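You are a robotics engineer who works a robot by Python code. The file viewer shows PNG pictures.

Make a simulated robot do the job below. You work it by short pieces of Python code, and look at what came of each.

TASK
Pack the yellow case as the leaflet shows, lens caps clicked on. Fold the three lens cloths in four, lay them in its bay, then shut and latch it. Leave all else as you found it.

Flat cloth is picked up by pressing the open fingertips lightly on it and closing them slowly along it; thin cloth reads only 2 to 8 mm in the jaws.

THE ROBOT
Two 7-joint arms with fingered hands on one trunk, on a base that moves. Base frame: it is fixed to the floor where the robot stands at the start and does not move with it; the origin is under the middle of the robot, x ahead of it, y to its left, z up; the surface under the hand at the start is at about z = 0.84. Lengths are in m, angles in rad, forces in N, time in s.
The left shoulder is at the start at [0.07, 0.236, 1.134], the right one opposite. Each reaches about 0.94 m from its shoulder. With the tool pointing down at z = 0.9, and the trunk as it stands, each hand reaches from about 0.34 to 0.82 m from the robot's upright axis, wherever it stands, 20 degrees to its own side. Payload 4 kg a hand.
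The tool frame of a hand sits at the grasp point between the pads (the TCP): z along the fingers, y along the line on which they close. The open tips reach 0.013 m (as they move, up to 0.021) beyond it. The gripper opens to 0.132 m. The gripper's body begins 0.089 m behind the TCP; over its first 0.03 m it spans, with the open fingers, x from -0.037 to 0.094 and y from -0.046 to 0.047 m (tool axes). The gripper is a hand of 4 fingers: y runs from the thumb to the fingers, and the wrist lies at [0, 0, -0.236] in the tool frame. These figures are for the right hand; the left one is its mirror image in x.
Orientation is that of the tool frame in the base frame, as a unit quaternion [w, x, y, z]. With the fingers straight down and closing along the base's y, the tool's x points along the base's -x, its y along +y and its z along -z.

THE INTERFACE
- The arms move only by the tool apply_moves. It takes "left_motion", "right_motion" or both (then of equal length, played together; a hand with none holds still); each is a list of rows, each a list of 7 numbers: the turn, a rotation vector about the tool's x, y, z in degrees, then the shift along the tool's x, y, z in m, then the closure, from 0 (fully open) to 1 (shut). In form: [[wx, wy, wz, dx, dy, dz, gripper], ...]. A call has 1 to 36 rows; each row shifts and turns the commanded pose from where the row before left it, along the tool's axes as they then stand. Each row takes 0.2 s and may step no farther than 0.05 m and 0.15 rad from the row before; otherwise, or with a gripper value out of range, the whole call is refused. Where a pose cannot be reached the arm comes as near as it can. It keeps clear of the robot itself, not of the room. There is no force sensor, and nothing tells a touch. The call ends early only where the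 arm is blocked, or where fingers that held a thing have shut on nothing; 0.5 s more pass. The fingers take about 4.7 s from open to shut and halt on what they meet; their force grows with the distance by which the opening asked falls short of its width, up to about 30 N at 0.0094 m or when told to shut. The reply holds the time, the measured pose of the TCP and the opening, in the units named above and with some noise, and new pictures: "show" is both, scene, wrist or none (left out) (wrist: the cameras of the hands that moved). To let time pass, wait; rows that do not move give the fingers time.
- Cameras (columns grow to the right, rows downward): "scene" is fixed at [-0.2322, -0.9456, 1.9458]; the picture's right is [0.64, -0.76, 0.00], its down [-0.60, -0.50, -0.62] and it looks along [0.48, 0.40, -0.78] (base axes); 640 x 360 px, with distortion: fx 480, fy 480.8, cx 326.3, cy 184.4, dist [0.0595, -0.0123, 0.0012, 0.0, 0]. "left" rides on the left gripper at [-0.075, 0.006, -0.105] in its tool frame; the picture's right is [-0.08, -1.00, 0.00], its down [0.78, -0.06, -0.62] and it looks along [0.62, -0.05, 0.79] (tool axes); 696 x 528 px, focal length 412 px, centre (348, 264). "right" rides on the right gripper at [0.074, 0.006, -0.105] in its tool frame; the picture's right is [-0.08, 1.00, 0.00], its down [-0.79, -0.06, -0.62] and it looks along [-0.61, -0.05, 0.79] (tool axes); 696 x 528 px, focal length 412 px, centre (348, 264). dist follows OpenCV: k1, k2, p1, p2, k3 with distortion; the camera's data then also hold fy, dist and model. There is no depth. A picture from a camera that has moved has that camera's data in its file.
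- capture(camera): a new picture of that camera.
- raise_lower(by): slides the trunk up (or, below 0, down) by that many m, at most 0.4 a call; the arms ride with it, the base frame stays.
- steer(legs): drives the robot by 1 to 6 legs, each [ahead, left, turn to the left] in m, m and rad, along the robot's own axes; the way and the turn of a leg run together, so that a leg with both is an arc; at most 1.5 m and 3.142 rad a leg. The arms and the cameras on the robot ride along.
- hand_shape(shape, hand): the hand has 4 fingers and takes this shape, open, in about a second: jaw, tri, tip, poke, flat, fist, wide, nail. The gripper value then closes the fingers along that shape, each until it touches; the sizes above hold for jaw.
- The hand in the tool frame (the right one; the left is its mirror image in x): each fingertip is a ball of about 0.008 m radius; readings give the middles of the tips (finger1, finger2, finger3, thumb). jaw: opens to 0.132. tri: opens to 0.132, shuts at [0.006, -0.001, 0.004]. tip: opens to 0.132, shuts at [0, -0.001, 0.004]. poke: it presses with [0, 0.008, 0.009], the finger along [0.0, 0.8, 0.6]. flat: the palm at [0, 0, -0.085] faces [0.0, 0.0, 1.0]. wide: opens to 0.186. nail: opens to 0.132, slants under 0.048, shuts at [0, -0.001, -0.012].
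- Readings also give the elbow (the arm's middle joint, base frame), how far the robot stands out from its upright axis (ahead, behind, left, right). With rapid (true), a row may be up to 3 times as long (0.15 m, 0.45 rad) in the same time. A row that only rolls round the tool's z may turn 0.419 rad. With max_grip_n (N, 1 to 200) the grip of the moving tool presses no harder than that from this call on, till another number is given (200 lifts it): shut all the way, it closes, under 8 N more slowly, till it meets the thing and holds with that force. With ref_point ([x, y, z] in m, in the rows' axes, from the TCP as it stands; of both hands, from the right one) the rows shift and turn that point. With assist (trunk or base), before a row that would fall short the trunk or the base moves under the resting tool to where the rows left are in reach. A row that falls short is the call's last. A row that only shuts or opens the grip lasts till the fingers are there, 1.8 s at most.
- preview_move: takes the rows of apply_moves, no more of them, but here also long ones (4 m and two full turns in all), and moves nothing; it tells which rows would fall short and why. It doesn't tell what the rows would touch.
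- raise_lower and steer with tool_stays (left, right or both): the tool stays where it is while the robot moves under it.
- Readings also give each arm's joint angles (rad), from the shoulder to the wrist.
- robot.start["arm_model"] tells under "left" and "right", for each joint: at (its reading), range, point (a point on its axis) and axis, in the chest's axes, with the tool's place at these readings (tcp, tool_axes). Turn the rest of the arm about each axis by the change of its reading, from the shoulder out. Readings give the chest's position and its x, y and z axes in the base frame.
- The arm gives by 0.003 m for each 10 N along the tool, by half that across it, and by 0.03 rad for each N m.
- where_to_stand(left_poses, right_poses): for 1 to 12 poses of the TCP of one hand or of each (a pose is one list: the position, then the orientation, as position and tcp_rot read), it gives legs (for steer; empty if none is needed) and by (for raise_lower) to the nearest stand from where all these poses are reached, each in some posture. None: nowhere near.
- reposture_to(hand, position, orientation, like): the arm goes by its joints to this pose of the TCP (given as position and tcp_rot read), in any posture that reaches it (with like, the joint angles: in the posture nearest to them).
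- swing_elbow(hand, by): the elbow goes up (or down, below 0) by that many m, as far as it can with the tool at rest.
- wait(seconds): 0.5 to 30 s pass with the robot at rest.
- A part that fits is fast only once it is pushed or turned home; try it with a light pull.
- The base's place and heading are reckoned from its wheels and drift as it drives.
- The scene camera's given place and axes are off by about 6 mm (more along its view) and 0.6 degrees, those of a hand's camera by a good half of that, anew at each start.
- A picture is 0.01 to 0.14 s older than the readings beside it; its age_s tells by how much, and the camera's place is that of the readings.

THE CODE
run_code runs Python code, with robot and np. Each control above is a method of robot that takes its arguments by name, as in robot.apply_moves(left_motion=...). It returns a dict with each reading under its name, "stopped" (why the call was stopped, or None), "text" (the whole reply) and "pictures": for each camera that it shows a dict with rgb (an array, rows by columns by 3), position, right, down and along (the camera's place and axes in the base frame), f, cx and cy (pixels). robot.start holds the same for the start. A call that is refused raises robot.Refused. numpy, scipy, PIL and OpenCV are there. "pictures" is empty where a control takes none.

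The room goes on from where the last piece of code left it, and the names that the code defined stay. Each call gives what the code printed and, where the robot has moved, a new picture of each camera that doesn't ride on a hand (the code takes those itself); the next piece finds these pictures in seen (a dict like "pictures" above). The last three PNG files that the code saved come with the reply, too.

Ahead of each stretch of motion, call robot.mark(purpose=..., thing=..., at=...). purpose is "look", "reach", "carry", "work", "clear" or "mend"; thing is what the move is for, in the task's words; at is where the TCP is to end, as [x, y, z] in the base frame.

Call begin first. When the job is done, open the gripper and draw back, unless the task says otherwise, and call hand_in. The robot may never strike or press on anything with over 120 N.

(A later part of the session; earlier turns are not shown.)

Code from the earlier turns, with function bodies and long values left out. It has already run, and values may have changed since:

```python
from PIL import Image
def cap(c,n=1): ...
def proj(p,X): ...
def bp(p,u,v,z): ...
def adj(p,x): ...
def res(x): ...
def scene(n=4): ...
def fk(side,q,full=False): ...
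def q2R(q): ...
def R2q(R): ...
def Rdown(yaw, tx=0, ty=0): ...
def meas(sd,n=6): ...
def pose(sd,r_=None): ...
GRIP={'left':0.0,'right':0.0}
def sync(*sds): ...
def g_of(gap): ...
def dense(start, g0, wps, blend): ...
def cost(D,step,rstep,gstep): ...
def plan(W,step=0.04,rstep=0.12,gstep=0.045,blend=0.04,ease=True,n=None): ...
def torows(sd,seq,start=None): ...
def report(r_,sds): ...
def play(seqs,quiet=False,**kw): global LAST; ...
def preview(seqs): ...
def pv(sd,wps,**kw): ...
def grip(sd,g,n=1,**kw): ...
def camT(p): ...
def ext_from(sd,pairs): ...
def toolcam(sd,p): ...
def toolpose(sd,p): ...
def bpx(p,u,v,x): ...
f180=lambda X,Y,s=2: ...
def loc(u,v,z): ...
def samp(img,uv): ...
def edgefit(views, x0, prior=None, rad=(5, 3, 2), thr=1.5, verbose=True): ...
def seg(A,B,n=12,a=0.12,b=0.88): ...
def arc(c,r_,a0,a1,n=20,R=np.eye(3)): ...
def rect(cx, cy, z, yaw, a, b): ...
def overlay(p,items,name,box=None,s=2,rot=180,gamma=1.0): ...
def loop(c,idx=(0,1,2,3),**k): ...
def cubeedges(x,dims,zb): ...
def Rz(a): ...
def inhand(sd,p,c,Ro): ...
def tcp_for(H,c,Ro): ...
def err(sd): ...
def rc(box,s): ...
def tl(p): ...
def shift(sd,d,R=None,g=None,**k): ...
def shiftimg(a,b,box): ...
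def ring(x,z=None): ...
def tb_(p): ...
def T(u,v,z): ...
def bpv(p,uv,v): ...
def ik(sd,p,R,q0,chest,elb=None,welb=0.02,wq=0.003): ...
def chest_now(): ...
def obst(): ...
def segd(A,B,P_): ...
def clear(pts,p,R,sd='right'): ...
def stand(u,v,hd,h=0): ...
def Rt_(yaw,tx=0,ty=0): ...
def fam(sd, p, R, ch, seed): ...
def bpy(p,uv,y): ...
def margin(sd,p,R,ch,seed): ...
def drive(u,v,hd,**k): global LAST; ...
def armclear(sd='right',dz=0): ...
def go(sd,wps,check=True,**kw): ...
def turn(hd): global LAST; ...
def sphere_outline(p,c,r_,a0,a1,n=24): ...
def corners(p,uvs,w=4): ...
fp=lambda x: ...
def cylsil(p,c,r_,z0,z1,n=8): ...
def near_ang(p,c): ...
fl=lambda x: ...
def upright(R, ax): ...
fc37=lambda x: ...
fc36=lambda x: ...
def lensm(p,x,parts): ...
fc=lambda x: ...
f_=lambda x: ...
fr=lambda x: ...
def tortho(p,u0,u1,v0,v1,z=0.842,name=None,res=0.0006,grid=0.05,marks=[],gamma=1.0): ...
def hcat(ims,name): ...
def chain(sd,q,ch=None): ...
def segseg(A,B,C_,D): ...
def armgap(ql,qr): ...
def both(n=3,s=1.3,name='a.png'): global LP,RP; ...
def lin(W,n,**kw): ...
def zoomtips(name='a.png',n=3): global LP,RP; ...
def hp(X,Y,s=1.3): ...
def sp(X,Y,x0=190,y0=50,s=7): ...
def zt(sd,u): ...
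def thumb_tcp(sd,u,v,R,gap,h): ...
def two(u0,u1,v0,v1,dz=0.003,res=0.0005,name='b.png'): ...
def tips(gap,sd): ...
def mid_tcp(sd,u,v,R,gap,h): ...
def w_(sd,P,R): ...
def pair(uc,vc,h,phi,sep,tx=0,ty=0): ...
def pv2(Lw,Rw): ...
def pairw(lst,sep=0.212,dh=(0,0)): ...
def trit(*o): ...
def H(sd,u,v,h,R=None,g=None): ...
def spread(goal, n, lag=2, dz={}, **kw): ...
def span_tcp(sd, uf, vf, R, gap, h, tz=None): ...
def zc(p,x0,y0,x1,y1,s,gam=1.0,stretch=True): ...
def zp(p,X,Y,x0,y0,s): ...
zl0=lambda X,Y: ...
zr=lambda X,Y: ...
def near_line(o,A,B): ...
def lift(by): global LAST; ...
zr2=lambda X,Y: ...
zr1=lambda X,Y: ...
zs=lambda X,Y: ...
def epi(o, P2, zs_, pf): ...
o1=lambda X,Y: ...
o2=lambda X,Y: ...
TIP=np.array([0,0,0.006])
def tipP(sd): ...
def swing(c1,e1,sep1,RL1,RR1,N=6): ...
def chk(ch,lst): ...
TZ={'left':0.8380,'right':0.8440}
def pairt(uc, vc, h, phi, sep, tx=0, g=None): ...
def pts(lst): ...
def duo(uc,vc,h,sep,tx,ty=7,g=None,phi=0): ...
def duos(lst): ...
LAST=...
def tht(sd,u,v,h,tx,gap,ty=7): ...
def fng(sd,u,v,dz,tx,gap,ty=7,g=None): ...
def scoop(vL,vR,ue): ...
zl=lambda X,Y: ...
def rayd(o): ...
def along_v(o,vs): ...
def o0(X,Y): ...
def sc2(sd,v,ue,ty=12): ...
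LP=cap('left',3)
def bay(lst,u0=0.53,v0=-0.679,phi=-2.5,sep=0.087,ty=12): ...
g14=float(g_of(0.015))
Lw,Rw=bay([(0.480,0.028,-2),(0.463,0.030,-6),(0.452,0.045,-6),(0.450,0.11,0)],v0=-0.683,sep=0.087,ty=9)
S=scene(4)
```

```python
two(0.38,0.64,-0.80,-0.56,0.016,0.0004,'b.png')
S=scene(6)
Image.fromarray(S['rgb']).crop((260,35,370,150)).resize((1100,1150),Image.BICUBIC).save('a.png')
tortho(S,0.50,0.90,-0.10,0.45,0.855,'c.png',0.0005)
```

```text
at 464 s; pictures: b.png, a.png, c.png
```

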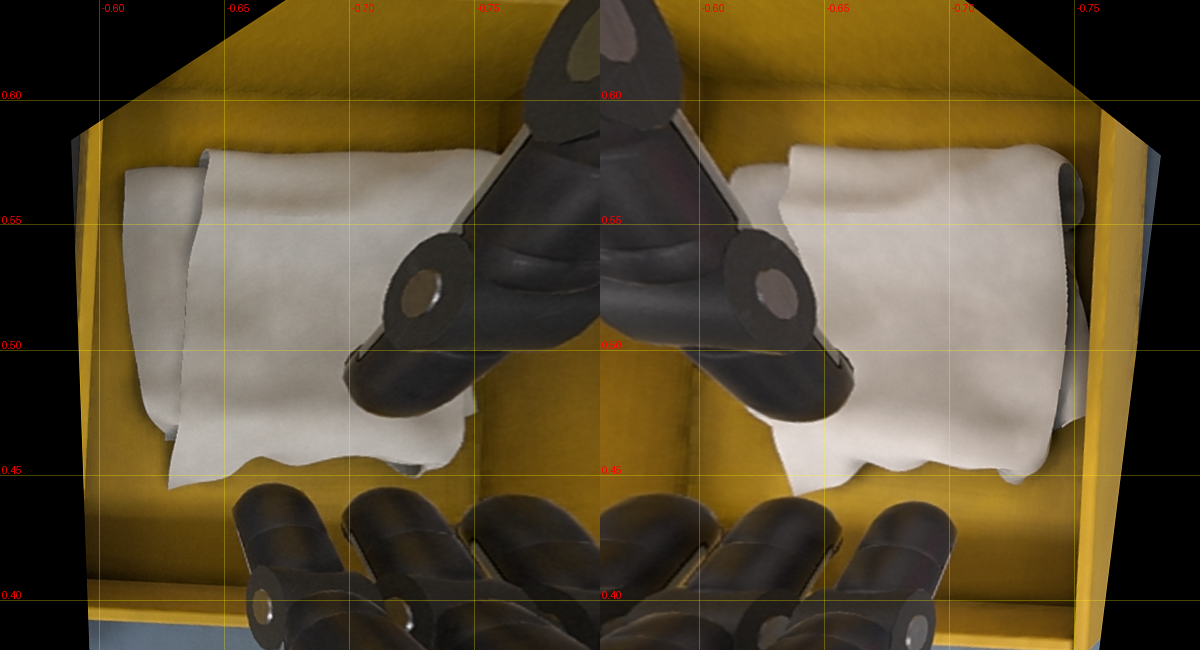

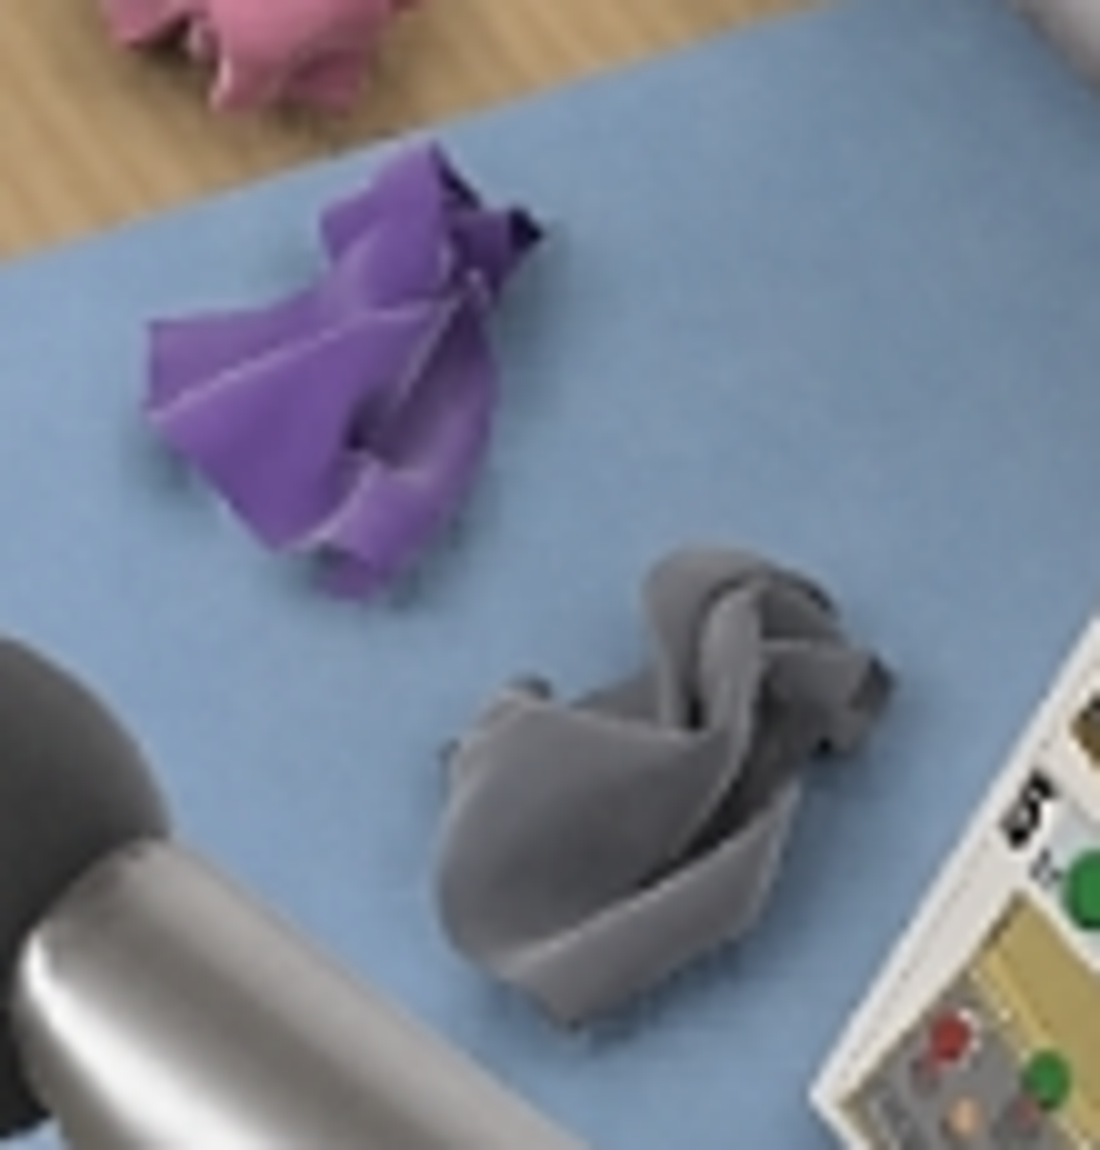

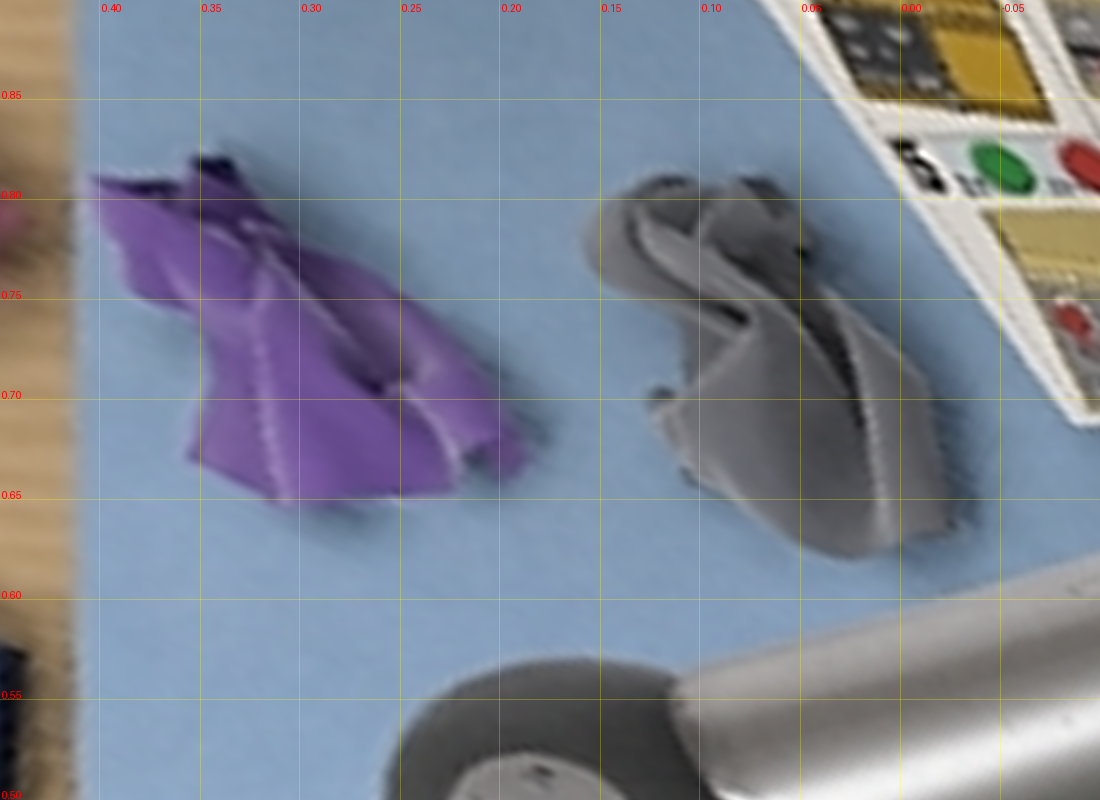

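```python
robot.mark(purpose='reach',thing='grey lens cloth',at=[float(x) for x in T(0.59,0.10,1.04)])
Lw=[(T(0.47,-0.60,1.03),Rt_(88,0,5),None),(T(0.515,-0.46,1.05),Rt_(81,8,0),0.2)]
Rw=[(T(0.44,-0.72,1.03),Rt_(88,0,-5),None),(T(0.40,-0.70,1.06),Rt_(85,15,-10),0.2)]
r=go(None,(Lw,Rw),step=0.04,gstep=0.15,quiet=True)
r=drive(0.0,-0.108,8.8)
for sd in ('left','right'):
    LAST=robot.hand_shape(shape='tip',hand=sd); GRIP[sd]=0
both(3,1.3,'a.png')
```

```text
leg [0.1327 0.4558] 0.15057917275270313 now [ 0.0013 -0.1121  0.    ] 8.995998963713467 None
left [0.59   0.0895 1.0497] [2.138, 0.335, -2.072, 1.534, -1.211, 0.422, -0.55]
right [ 0.5129 -0.1655  1.0599] [2.215, 0.707, -1.92, 2.178, -1.175, 0.182, 0.003]
at 472 s; pictures: scene, a.png
```

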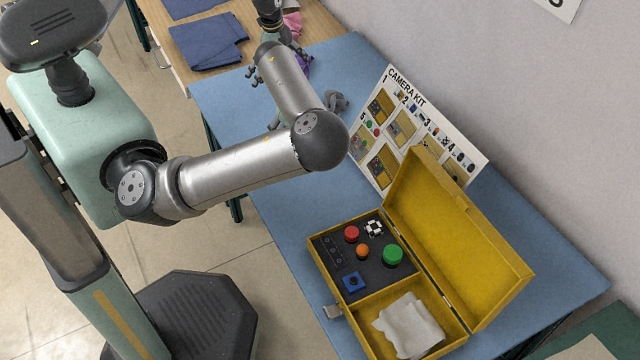

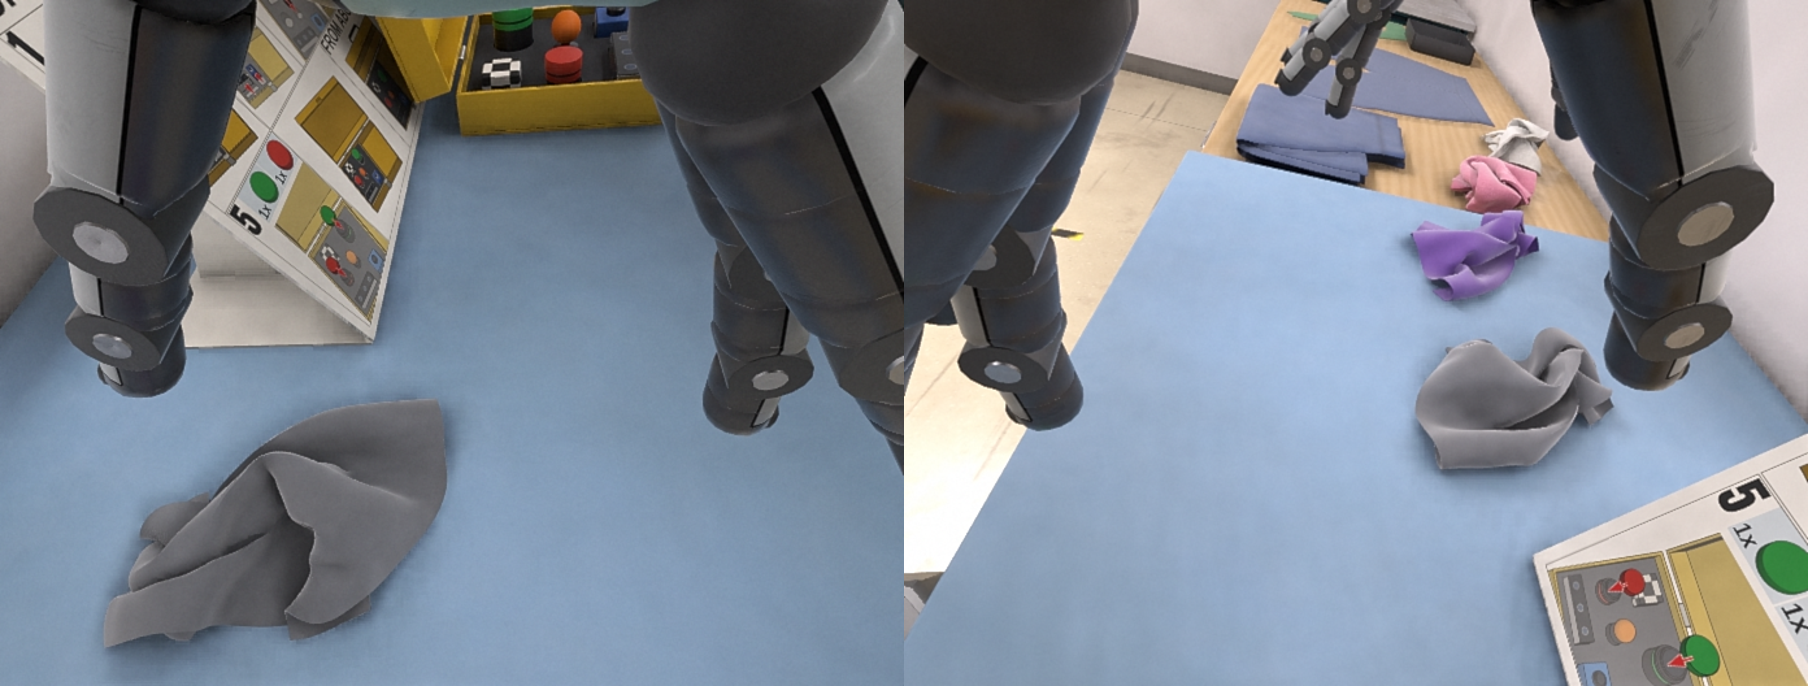

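```python
LP=cap('left',6);RP=cap('right',6)
a=zc(LP,60,290,360,510,5,1.0); a.save('a.png')
b=zc(RP,375,145,565,375,5,1.0); b.save('b.png')
S=scene(6); Image.fromarray(S['rgb']).crop((340,260,480,360)).resize((1120,800),Image.BICUBIC).save('c.png')
```

```text
at 472 s; pictures: a.png, b.png, c.png
```

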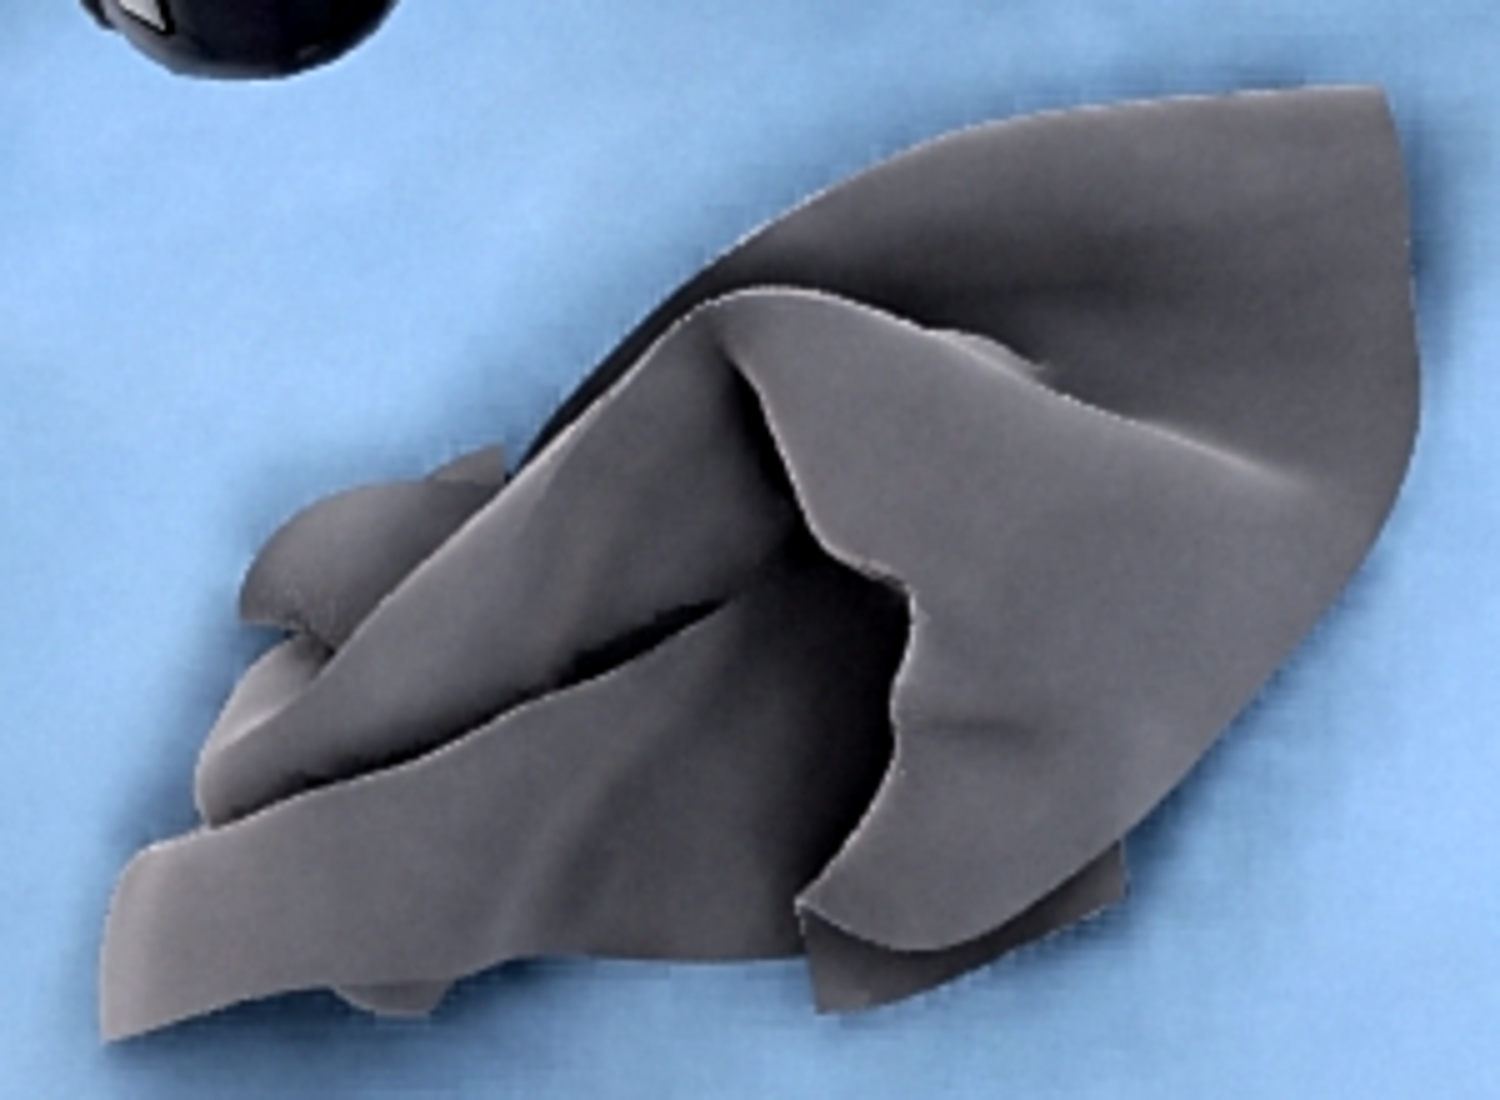

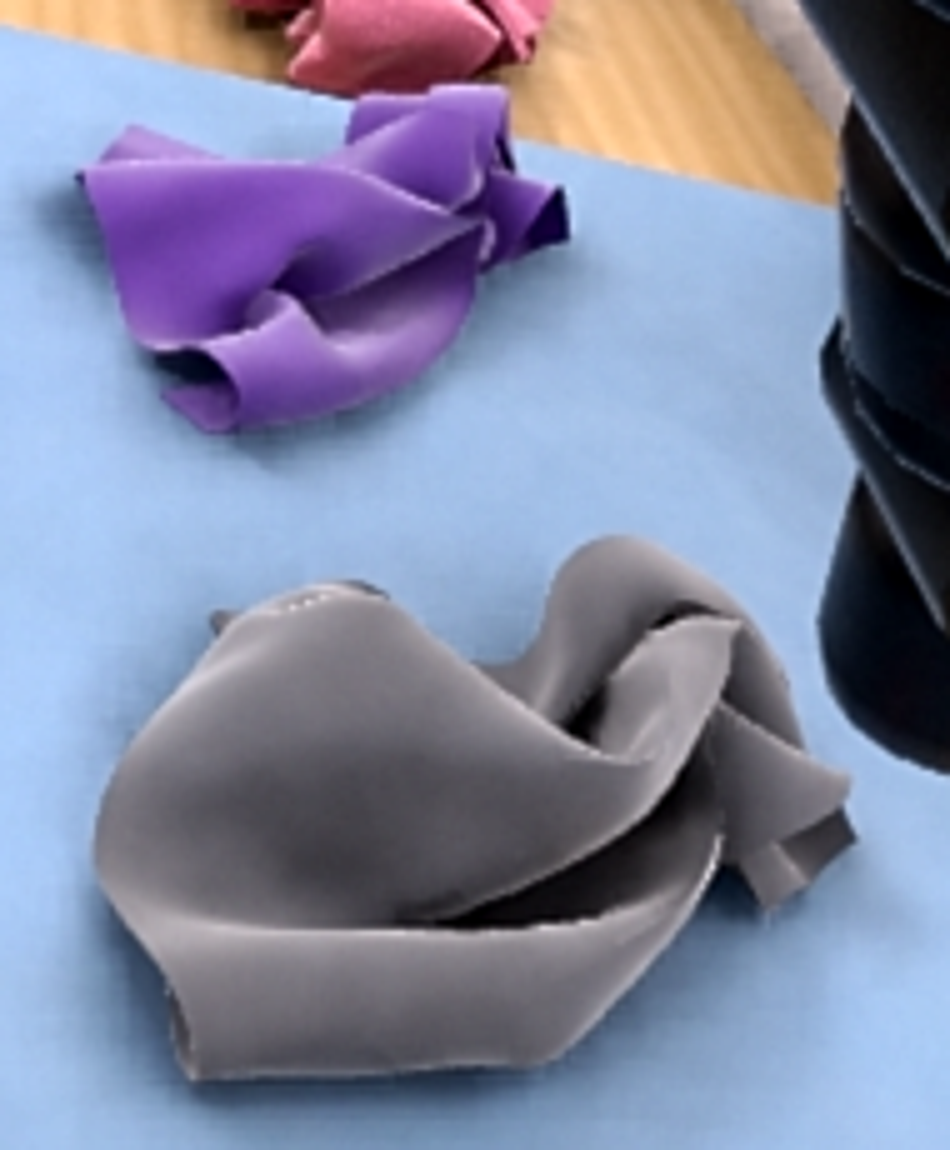

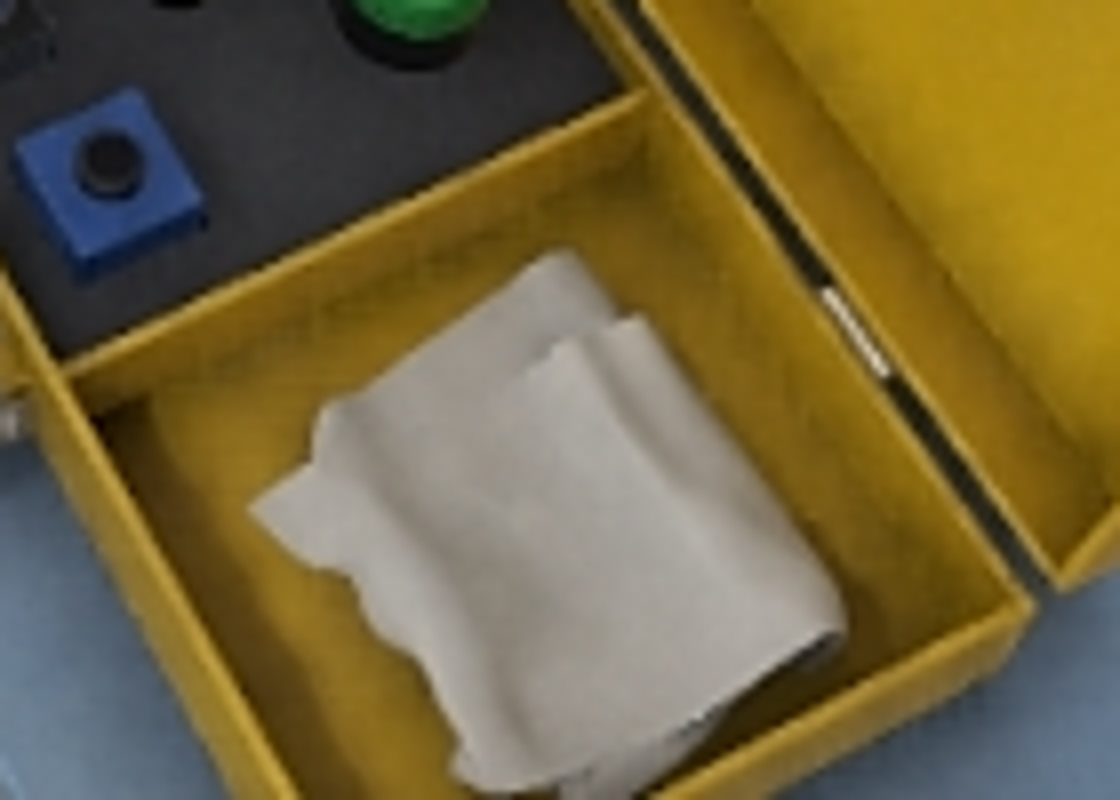

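```python
zl=lambda X,Y: zp(LP,X,Y,60,290,5); zr=lambda X,Y: zp(RP,X,Y,375,145,5)
print('corner under',trit(zl(1125,897),zr(213,612)))
print('far corner',trit(zl(500,447),zr(768,912)))
print('roll end',trit(zl(800,905),zr(385,595)))
print('ridge',trit(zl(730,345),zr(620,765)))
print('tube',trit(zl(1380,90),zr(180,1000)))
for X,Y in [(900,700),(910,590),(1200,760),(1000,930),(1300,620)]:
    print((X,Y),[np.round(tb_(bp(*zl(X,Y),z)),3).tolist() for z in (0.845,0.86,0.875)])
print(LAST['left_fingertips'])
```

```text
corner under (array([0.6597, 0.1031, 0.8521]), array([0., 0.]))
far corner (array([0.783 , 0.0367, 0.846 ]), array([0.0013, 0.0013]))
roll end (array([0.7013, 0.108 , 0.8623]), array([0.0004, 0.0004]))
ridge (array([0.7257, 0.0358, 0.8836]), array([0.0013, 0.0013]))
tube (array([ 0.6314, -0.0214,  0.8594]), array([0.0024, 0.0024]))
(900, 700) [[0.701, 0.076, 0.845], [0.695, 0.08, 0.86], [0.689, 0.084, 0.875]]
(910, 590) [[0.704, 0.059, 0.845], [0.697, 0.064, 0.86], [0.691, 0.07, 0.875]]
(1200, 760) [[0.654, 0.083, 0.845], [0.65, 0.087, 0.86], [0.645, 0.091, 0.875]]
(1000, 930) [[0.679, 0.107, 0.845], [0.674, 0.109, 0.86], [0.669, 0.112, 0.875]]
(1300, 620) [[0.641, 0.063, 0.845], [0.638, 0.067, 0.86], [0.634, 0.072, 0.875]]
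[[-0.0227, 0.103, -0.0115], [-0.0004, 0.0744, 0.0064], [0.0237, 0.102, -0.012], [0.0006, -0.0759, 0.0039]]
at 472 s; pictures: none, as the robot has not moved
```

```python
robot.mark(purpose='reach',thing='grey lens cloth',at=[float(x) for x in T(0.678,0.092,0.862)])
R0=Rt_(90,tx=0)
r=go('left',[(T(0.672,0.092,0.93),R0,g_of(0.075)),(T(0.678,0.092,TZ['left']+0.024),R0,g_of(0.072))],step=0.03,gstep=0.1)
LP=cap('left',2)
r=grip('left',1.0,1,max_grip_n=10); r=grip('left',1.0,4,max_grip_n=10)
LP2=cap('left',2)
hcat([zc(LP,100,150,600,500,1.8,0.8),zc(LP2,100,150,600,500,1.8,0.8)],'a.png')
```

```text
left at [ 0.6663 -0.1613  0.8624] err mm [ 0.9 -1.9  0.4] rot err deg [0.  0.  0.4] gap 0.0731 q [1.656, -0.086, -2.365, 0.623, -1.101, 0.682, -0.888]
t 474.3 chest [-0.0345, -0.1085, 1.2328] stopped: None
left at [ 0.6658 -0.1597  0.8622] err mm [ 0.4 -0.3  0.2] rot err deg [0.   0.   0.31] gap 0.0 q [1.662, -0.075, -2.354, 0.639, -1.103, 0.668, -0.885]
t 478.8 chest [-0.0345, -0.1083, 1.2328] stopped: None
left at [ 0.6659 -0.16    0.8622] err mm [ 0.5 -0.6  0.2] rot err deg [0.   0.   0.31] gap 0.0 q [1.66, -0.075, -2.356, 0.637, -1.103, 0.67, -0.885]
t 479.7 chest [-0.0345, -0.1084, 1.2328] stopped: None
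at 480 s; pictures: scene, a.png
```

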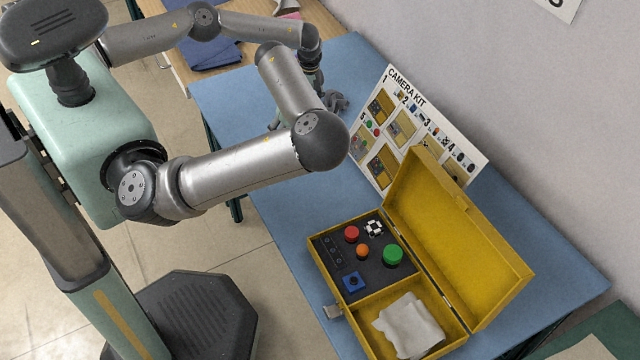

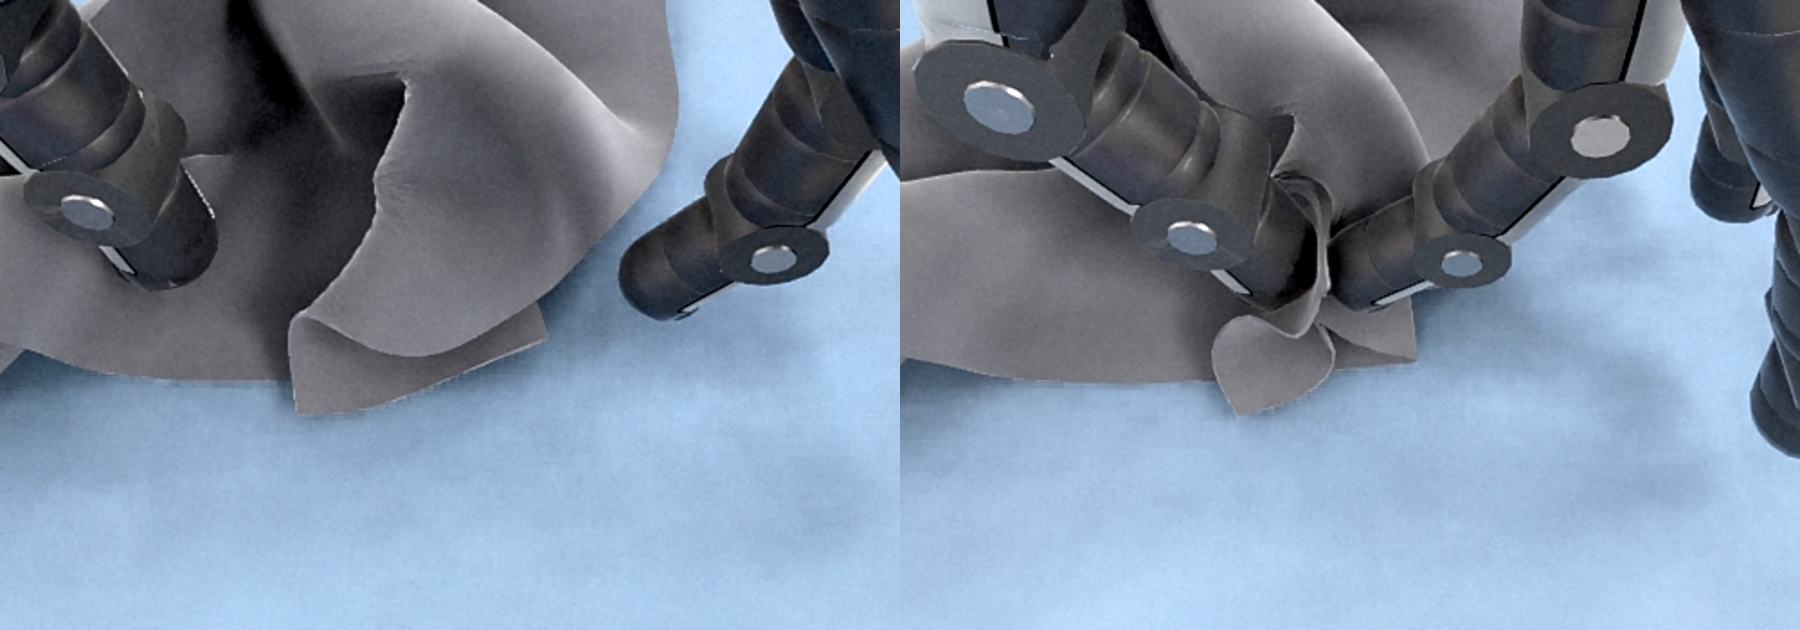

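```python
robot.mark(purpose='carry',thing='grey lens cloth',at=[float(x) for x in T(0.49,0.0,1.28)])
Lw=[(T(0.67,0.09,0.95),Rt_(90,5,3),None),(T(0.60,0.06,1.13),Rt_(90,15,15),None),(T(0.49,0.0,1.28),Rt_(90,20,35),None)]
Rw=[(T(0.50,-0.17,1.05),Rt_(90,10,-25),g_of(0.11)),(T(0.49,-0.16,1.03),Rt_(90,5,-50),g_of(0.09)),(T(0.48,-0.14,1.01),Rt_(90,0,-72),g_of(0.08))]
r=go(None,(Lw,Rw),step=0.035)
robot.wait(seconds=0.7)
both(3,1.3,'a.png')
S=scene(4); Image.fromarray(S['rgb']).crop((190,20,370,200)).resize((1080,1080),Image.BICUBIC).save('b.png')
```

```text
left at [ 0.4562 -0.1773  1.2801] err mm [-0.6 -0.1  0.1] rot err deg [-0.12 -0.2  -0.21] gap 0.0 q [2.231, 0.778, -1.499, 1.918, -1.11, 0.557, -0.201]
right at [ 0.3963 -0.3054  1.0102] err mm [-0.6 -1.3  0.2] rot err deg [-0.02  0.33  0.02] gap 0.0815 q [1.599, 1.271, -2.005, 2.121, -0.133, 0.489, -0.429]
t 483.5 chest [-0.0358, -0.108, 1.2335] stopped: None
at 486 s; pictures: scene, a.png, b.png
```

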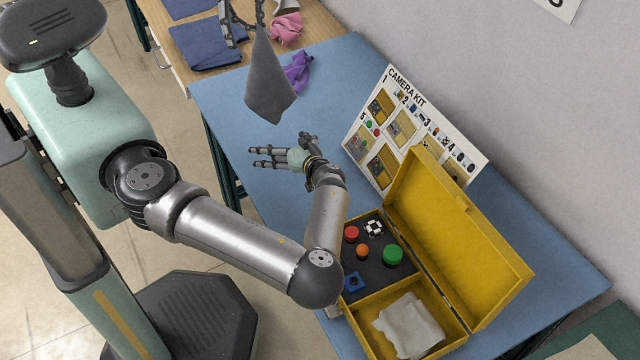

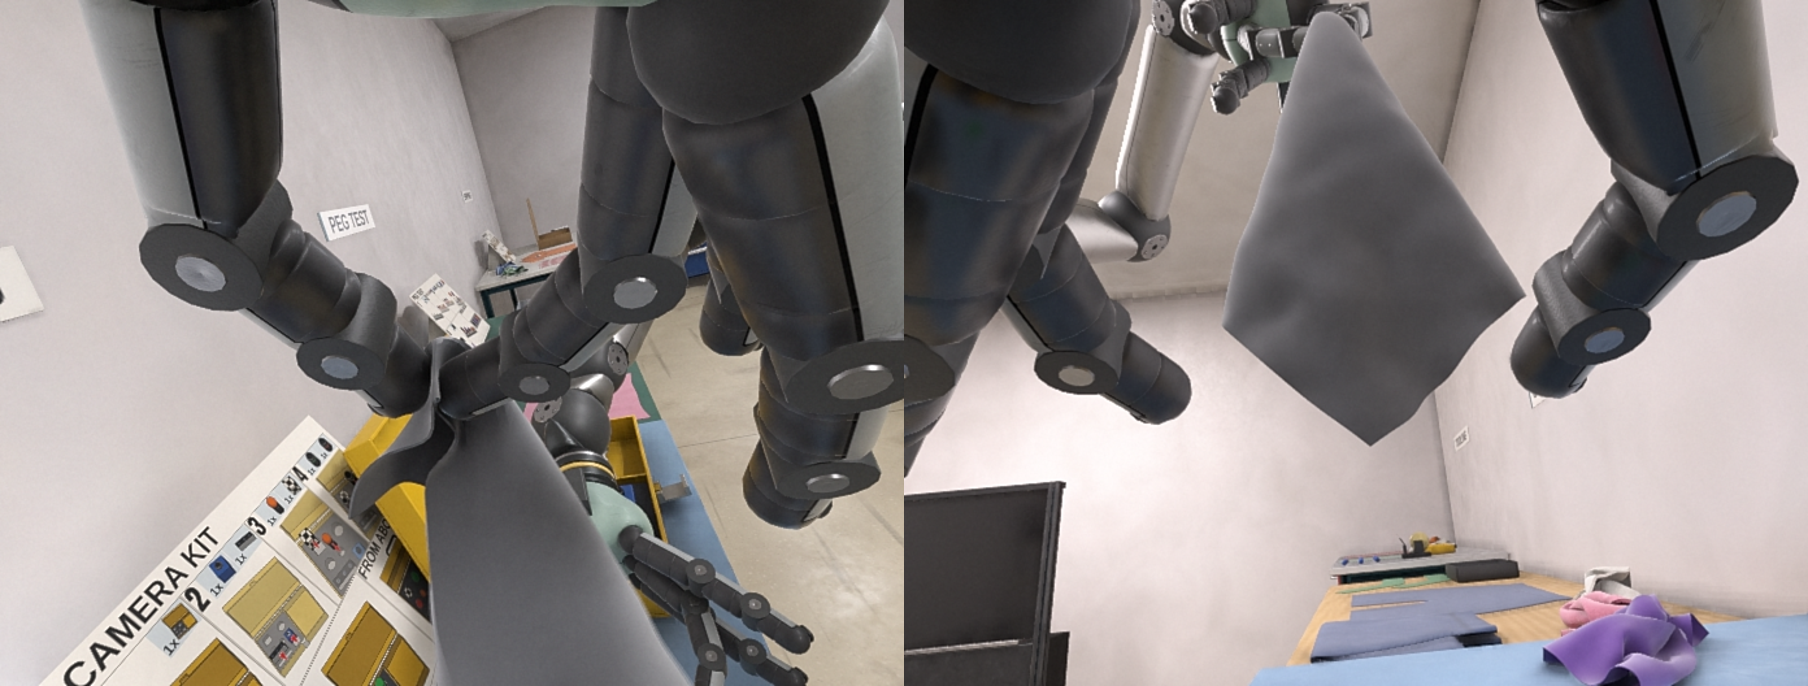

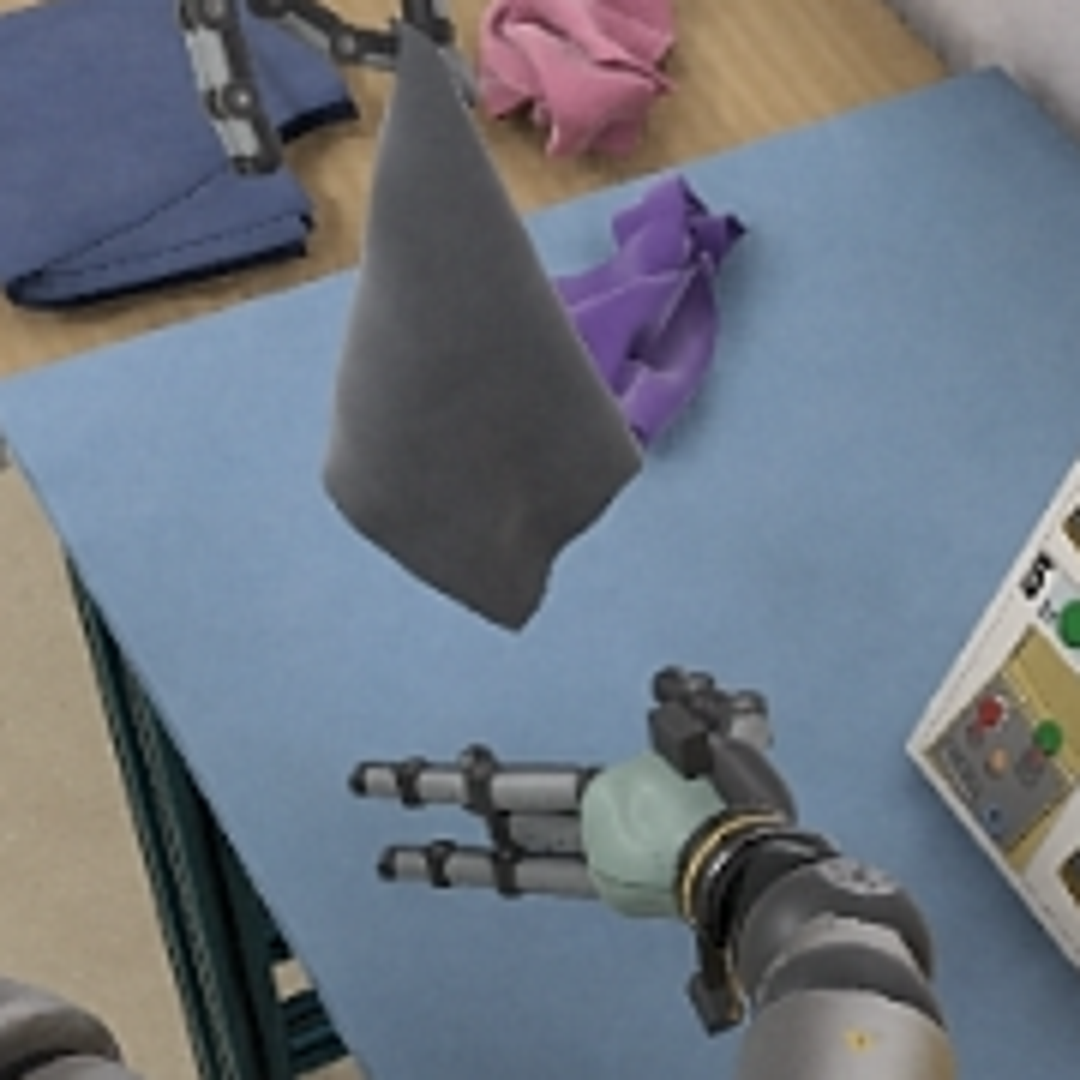

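```python
s6=lambda X,Y: sp(X,Y,190,20,6)
print('bottom',trit(hp(1370,446),s6(518,632)))
print('far side',trit(hp(1526,297),s6(643,466)))
print('near side',trit(hp(1224,326),s6(324,482)))
print('far mid',trit(hp(1428,398),s6(548,565)))
print(LAST["left joints allow a turn about the tool's z of"],LAST["right joints allow a turn about the tool's z of"])
```

```text
bottom (array([ 0.4877, -0.0574,  1.0039]), array([0.001, 0.001]))
far side (array([ 0.5622, -0.0467,  1.0665]), array([0.0008, 0.0008]))
near side (array([ 0.4217, -0.0043,  1.0795]), array([0.0023, 0.0023]))
far mid (array([ 0.5131, -0.0431,  1.0241]), array([0.0008, 0.0008]))
[2.967, -3.316] [3.491, -2.618]
at 486 s; pictures: none, as the robot has not moved
```

```python
robot.mark(purpose='reach',thing='grey lens cloth',at=[float(x) for x in T(0.49,-0.10,1.02)])
RP0=RP
Lw=[(T(0.49,0.0,1.28),Rt_(145,0,30),None)]
Rw=[(T(0.485,-0.105,1.02),Rt_(52,0,-78),g_of(0.06))]
print(pv2(Lw,Rw)[:100])
qL=np.array(LAST['left_joint angles']); qR=np.array(LAST['right_joint angles'])
print(margin('left',Lw[0][0],Lw[0][1],chest_now(),qL),margin('right',Rw[0][0],Rw[0][1],chest_now(),qR))
```

```text
every row is in reach
left fingertips at the last pose, as now bent (base frame): [[0.383, -0.206, 1
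(np.float64(0.38502239656353904), array([ 2.582 ,  0.5727, -1.8308,  1.9154, -1.0778,  0.5697,  0.816 ])) (np.float64(0.03265280042616134), array([ 1.389 ,  1.1604, -2.1675,  2.4793,  0.5527, -0.4683, -0.6019]))
at 486 s; pictures: scene
```

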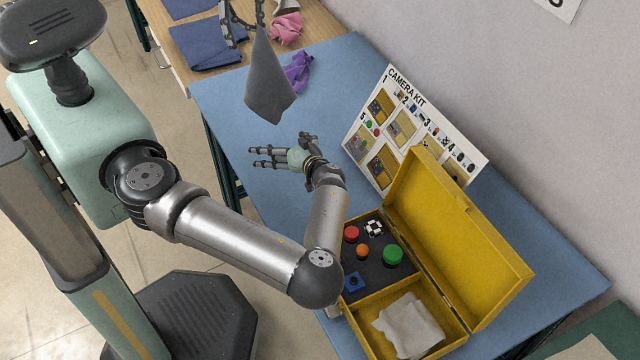

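```python
robot.mark(purpose='reach',thing='grey lens cloth',at=[float(x) for x in T(0.545,-0.075,1.02)])
Lw=[(T(0.535,0.02,1.28),Rt_(155,0,30),None)]
Rw=[(T(0.542,-0.078,1.025),Rt_(60,0,-76),g_of(0.06))]
print(margin('left',Lw[0][0],Lw[0][1],chest_now(),qL)[0],margin('right',Rw[0][0],Rw[0][1],chest_now(),qR)[0])
r=go(None,(Lw,Rw),step=0.03)
both(3,1.3,'a.png')
S=scene(4); Image.fromarray(S['rgb']).crop((190,20,370,200)).resize((1080,1080),Image.BICUBIC).save('b.png')
```

```text
0.3787500911097257 0.24721027241909932
left at [ 0.5058 -0.1753  1.2795] err mm [-0.2 -0.5 -0.5] rot err deg [0.23 0.14 0.09] gap 0.0 q [2.475, 0.524, -1.763, 1.785, -1.23, 0.461, 0.833]
right at [ 0.4764 -0.2697  1.0248] err mm [-0.7 -1.  -0.2] rot err deg [-0.08 -0.11  0.15] gap 0.06 q [1.464, 1.107, -1.981, 2.269, 0.211, -0.276, -0.307]
t 489.6 chest [-0.0356, -0.1079, 1.2322] stopped: None
at 490 s; pictures: scene, a.png, b.png
```

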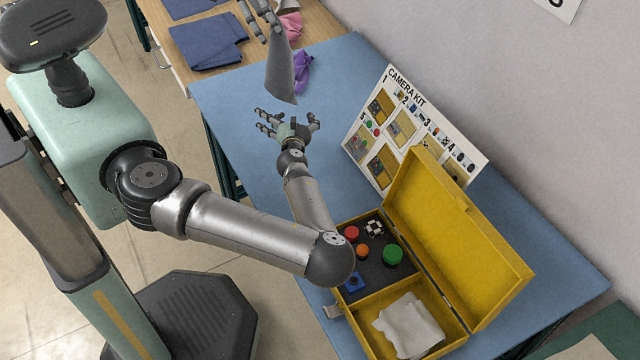

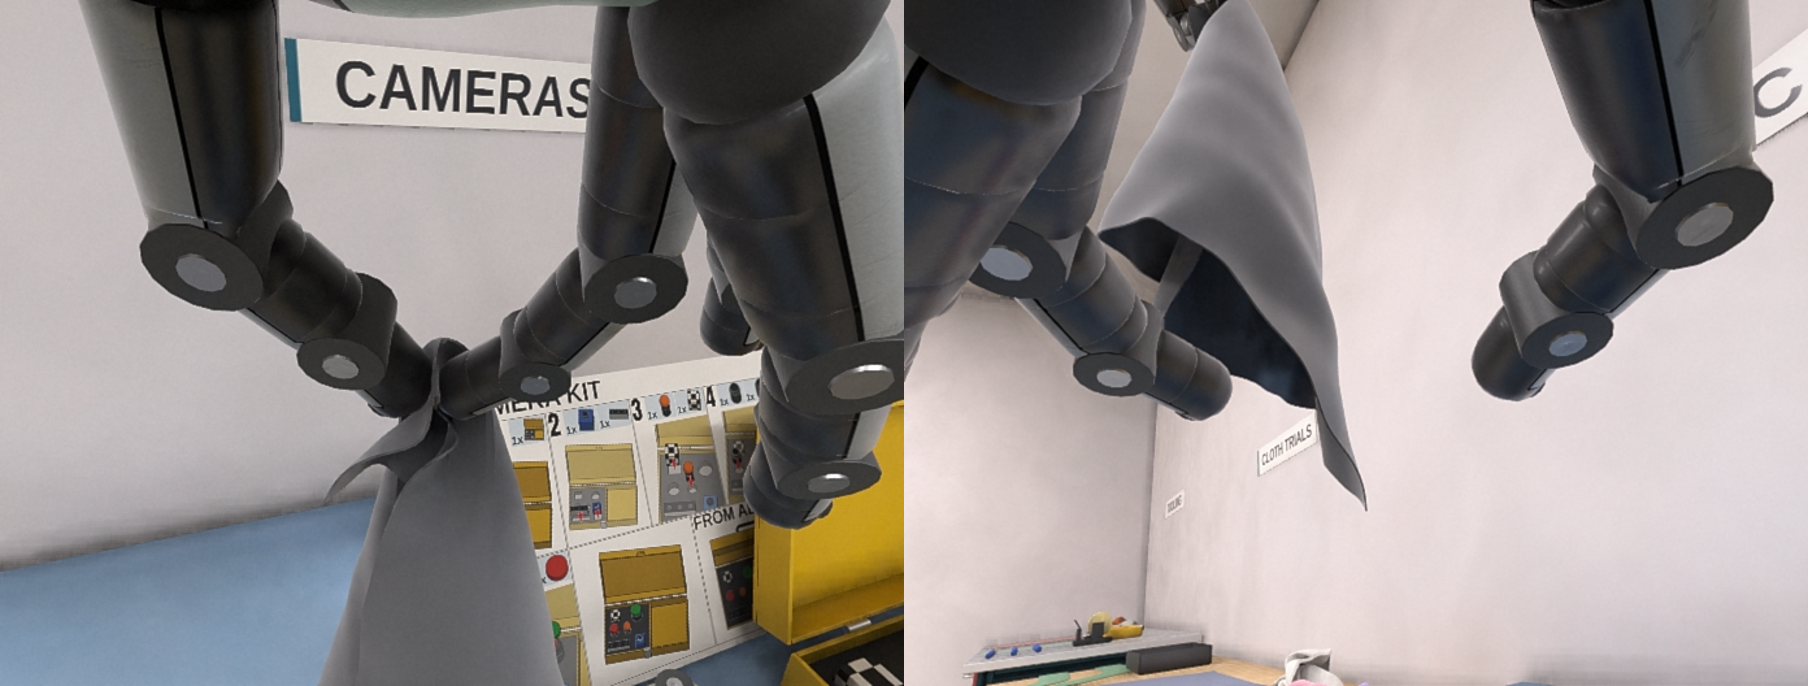

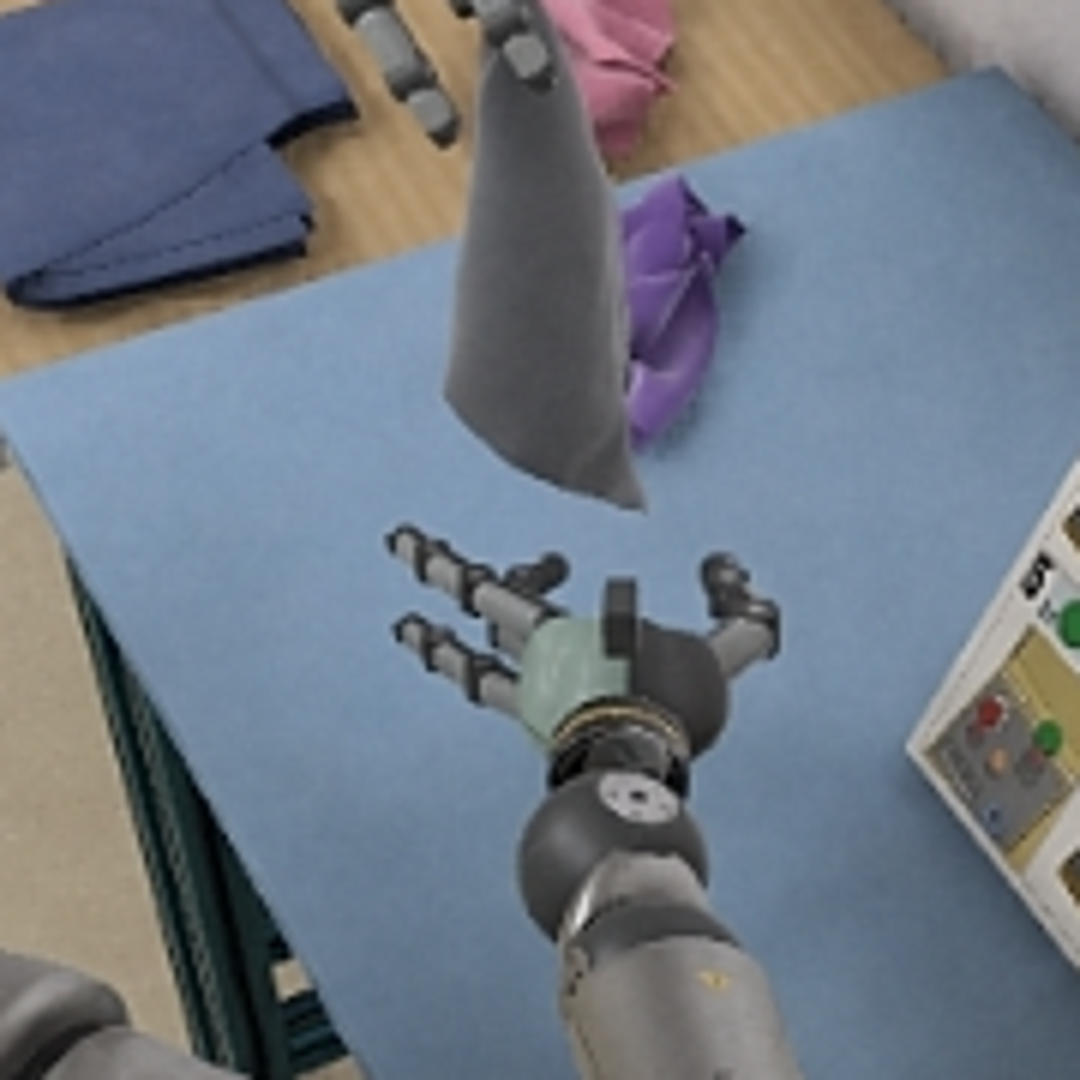

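```python
c,res=trit(hp(1367,511),s6(648,514)); print(c,res)
RPa=RP
tip=T(*c); up=tipP('left')-tip; up/=np.linalg.norm(up); tgt=tip+0.029*up; print(tb_(tgt))
Rp=Rt_(60,0,-76)
robot.mark(purpose='reach',thing='grey lens cloth',at=[float(x) for x in tgt])
r=go('right',[(tgt-Rp@TIP-0.012*Rp[:,2],Rp,g_of(0.05))],step=0.025)
RP=cap('right',3)
a=zc(RP,150,150,550,480,3,0.8); a.save('a.png')
```

```text
[ 0.5823 -0.0116  1.0006] [0.0022 0.0022]
[ 0.5777 -0.0085  1.0291]
right at [ 0.5213 -0.2292  1.0327] err mm [-0.6 -1.5 -0.7] rot err deg [-0.07 -0.26  0.1 ] gap 0.0502 q [1.466, 0.927, -1.913, 2.159, 0.171, -0.349, -0.22]
t 492.1 chest [-0.0353, -0.1077, 1.2322] stopped: None
at 492 s; pictures: scene, a.png
```

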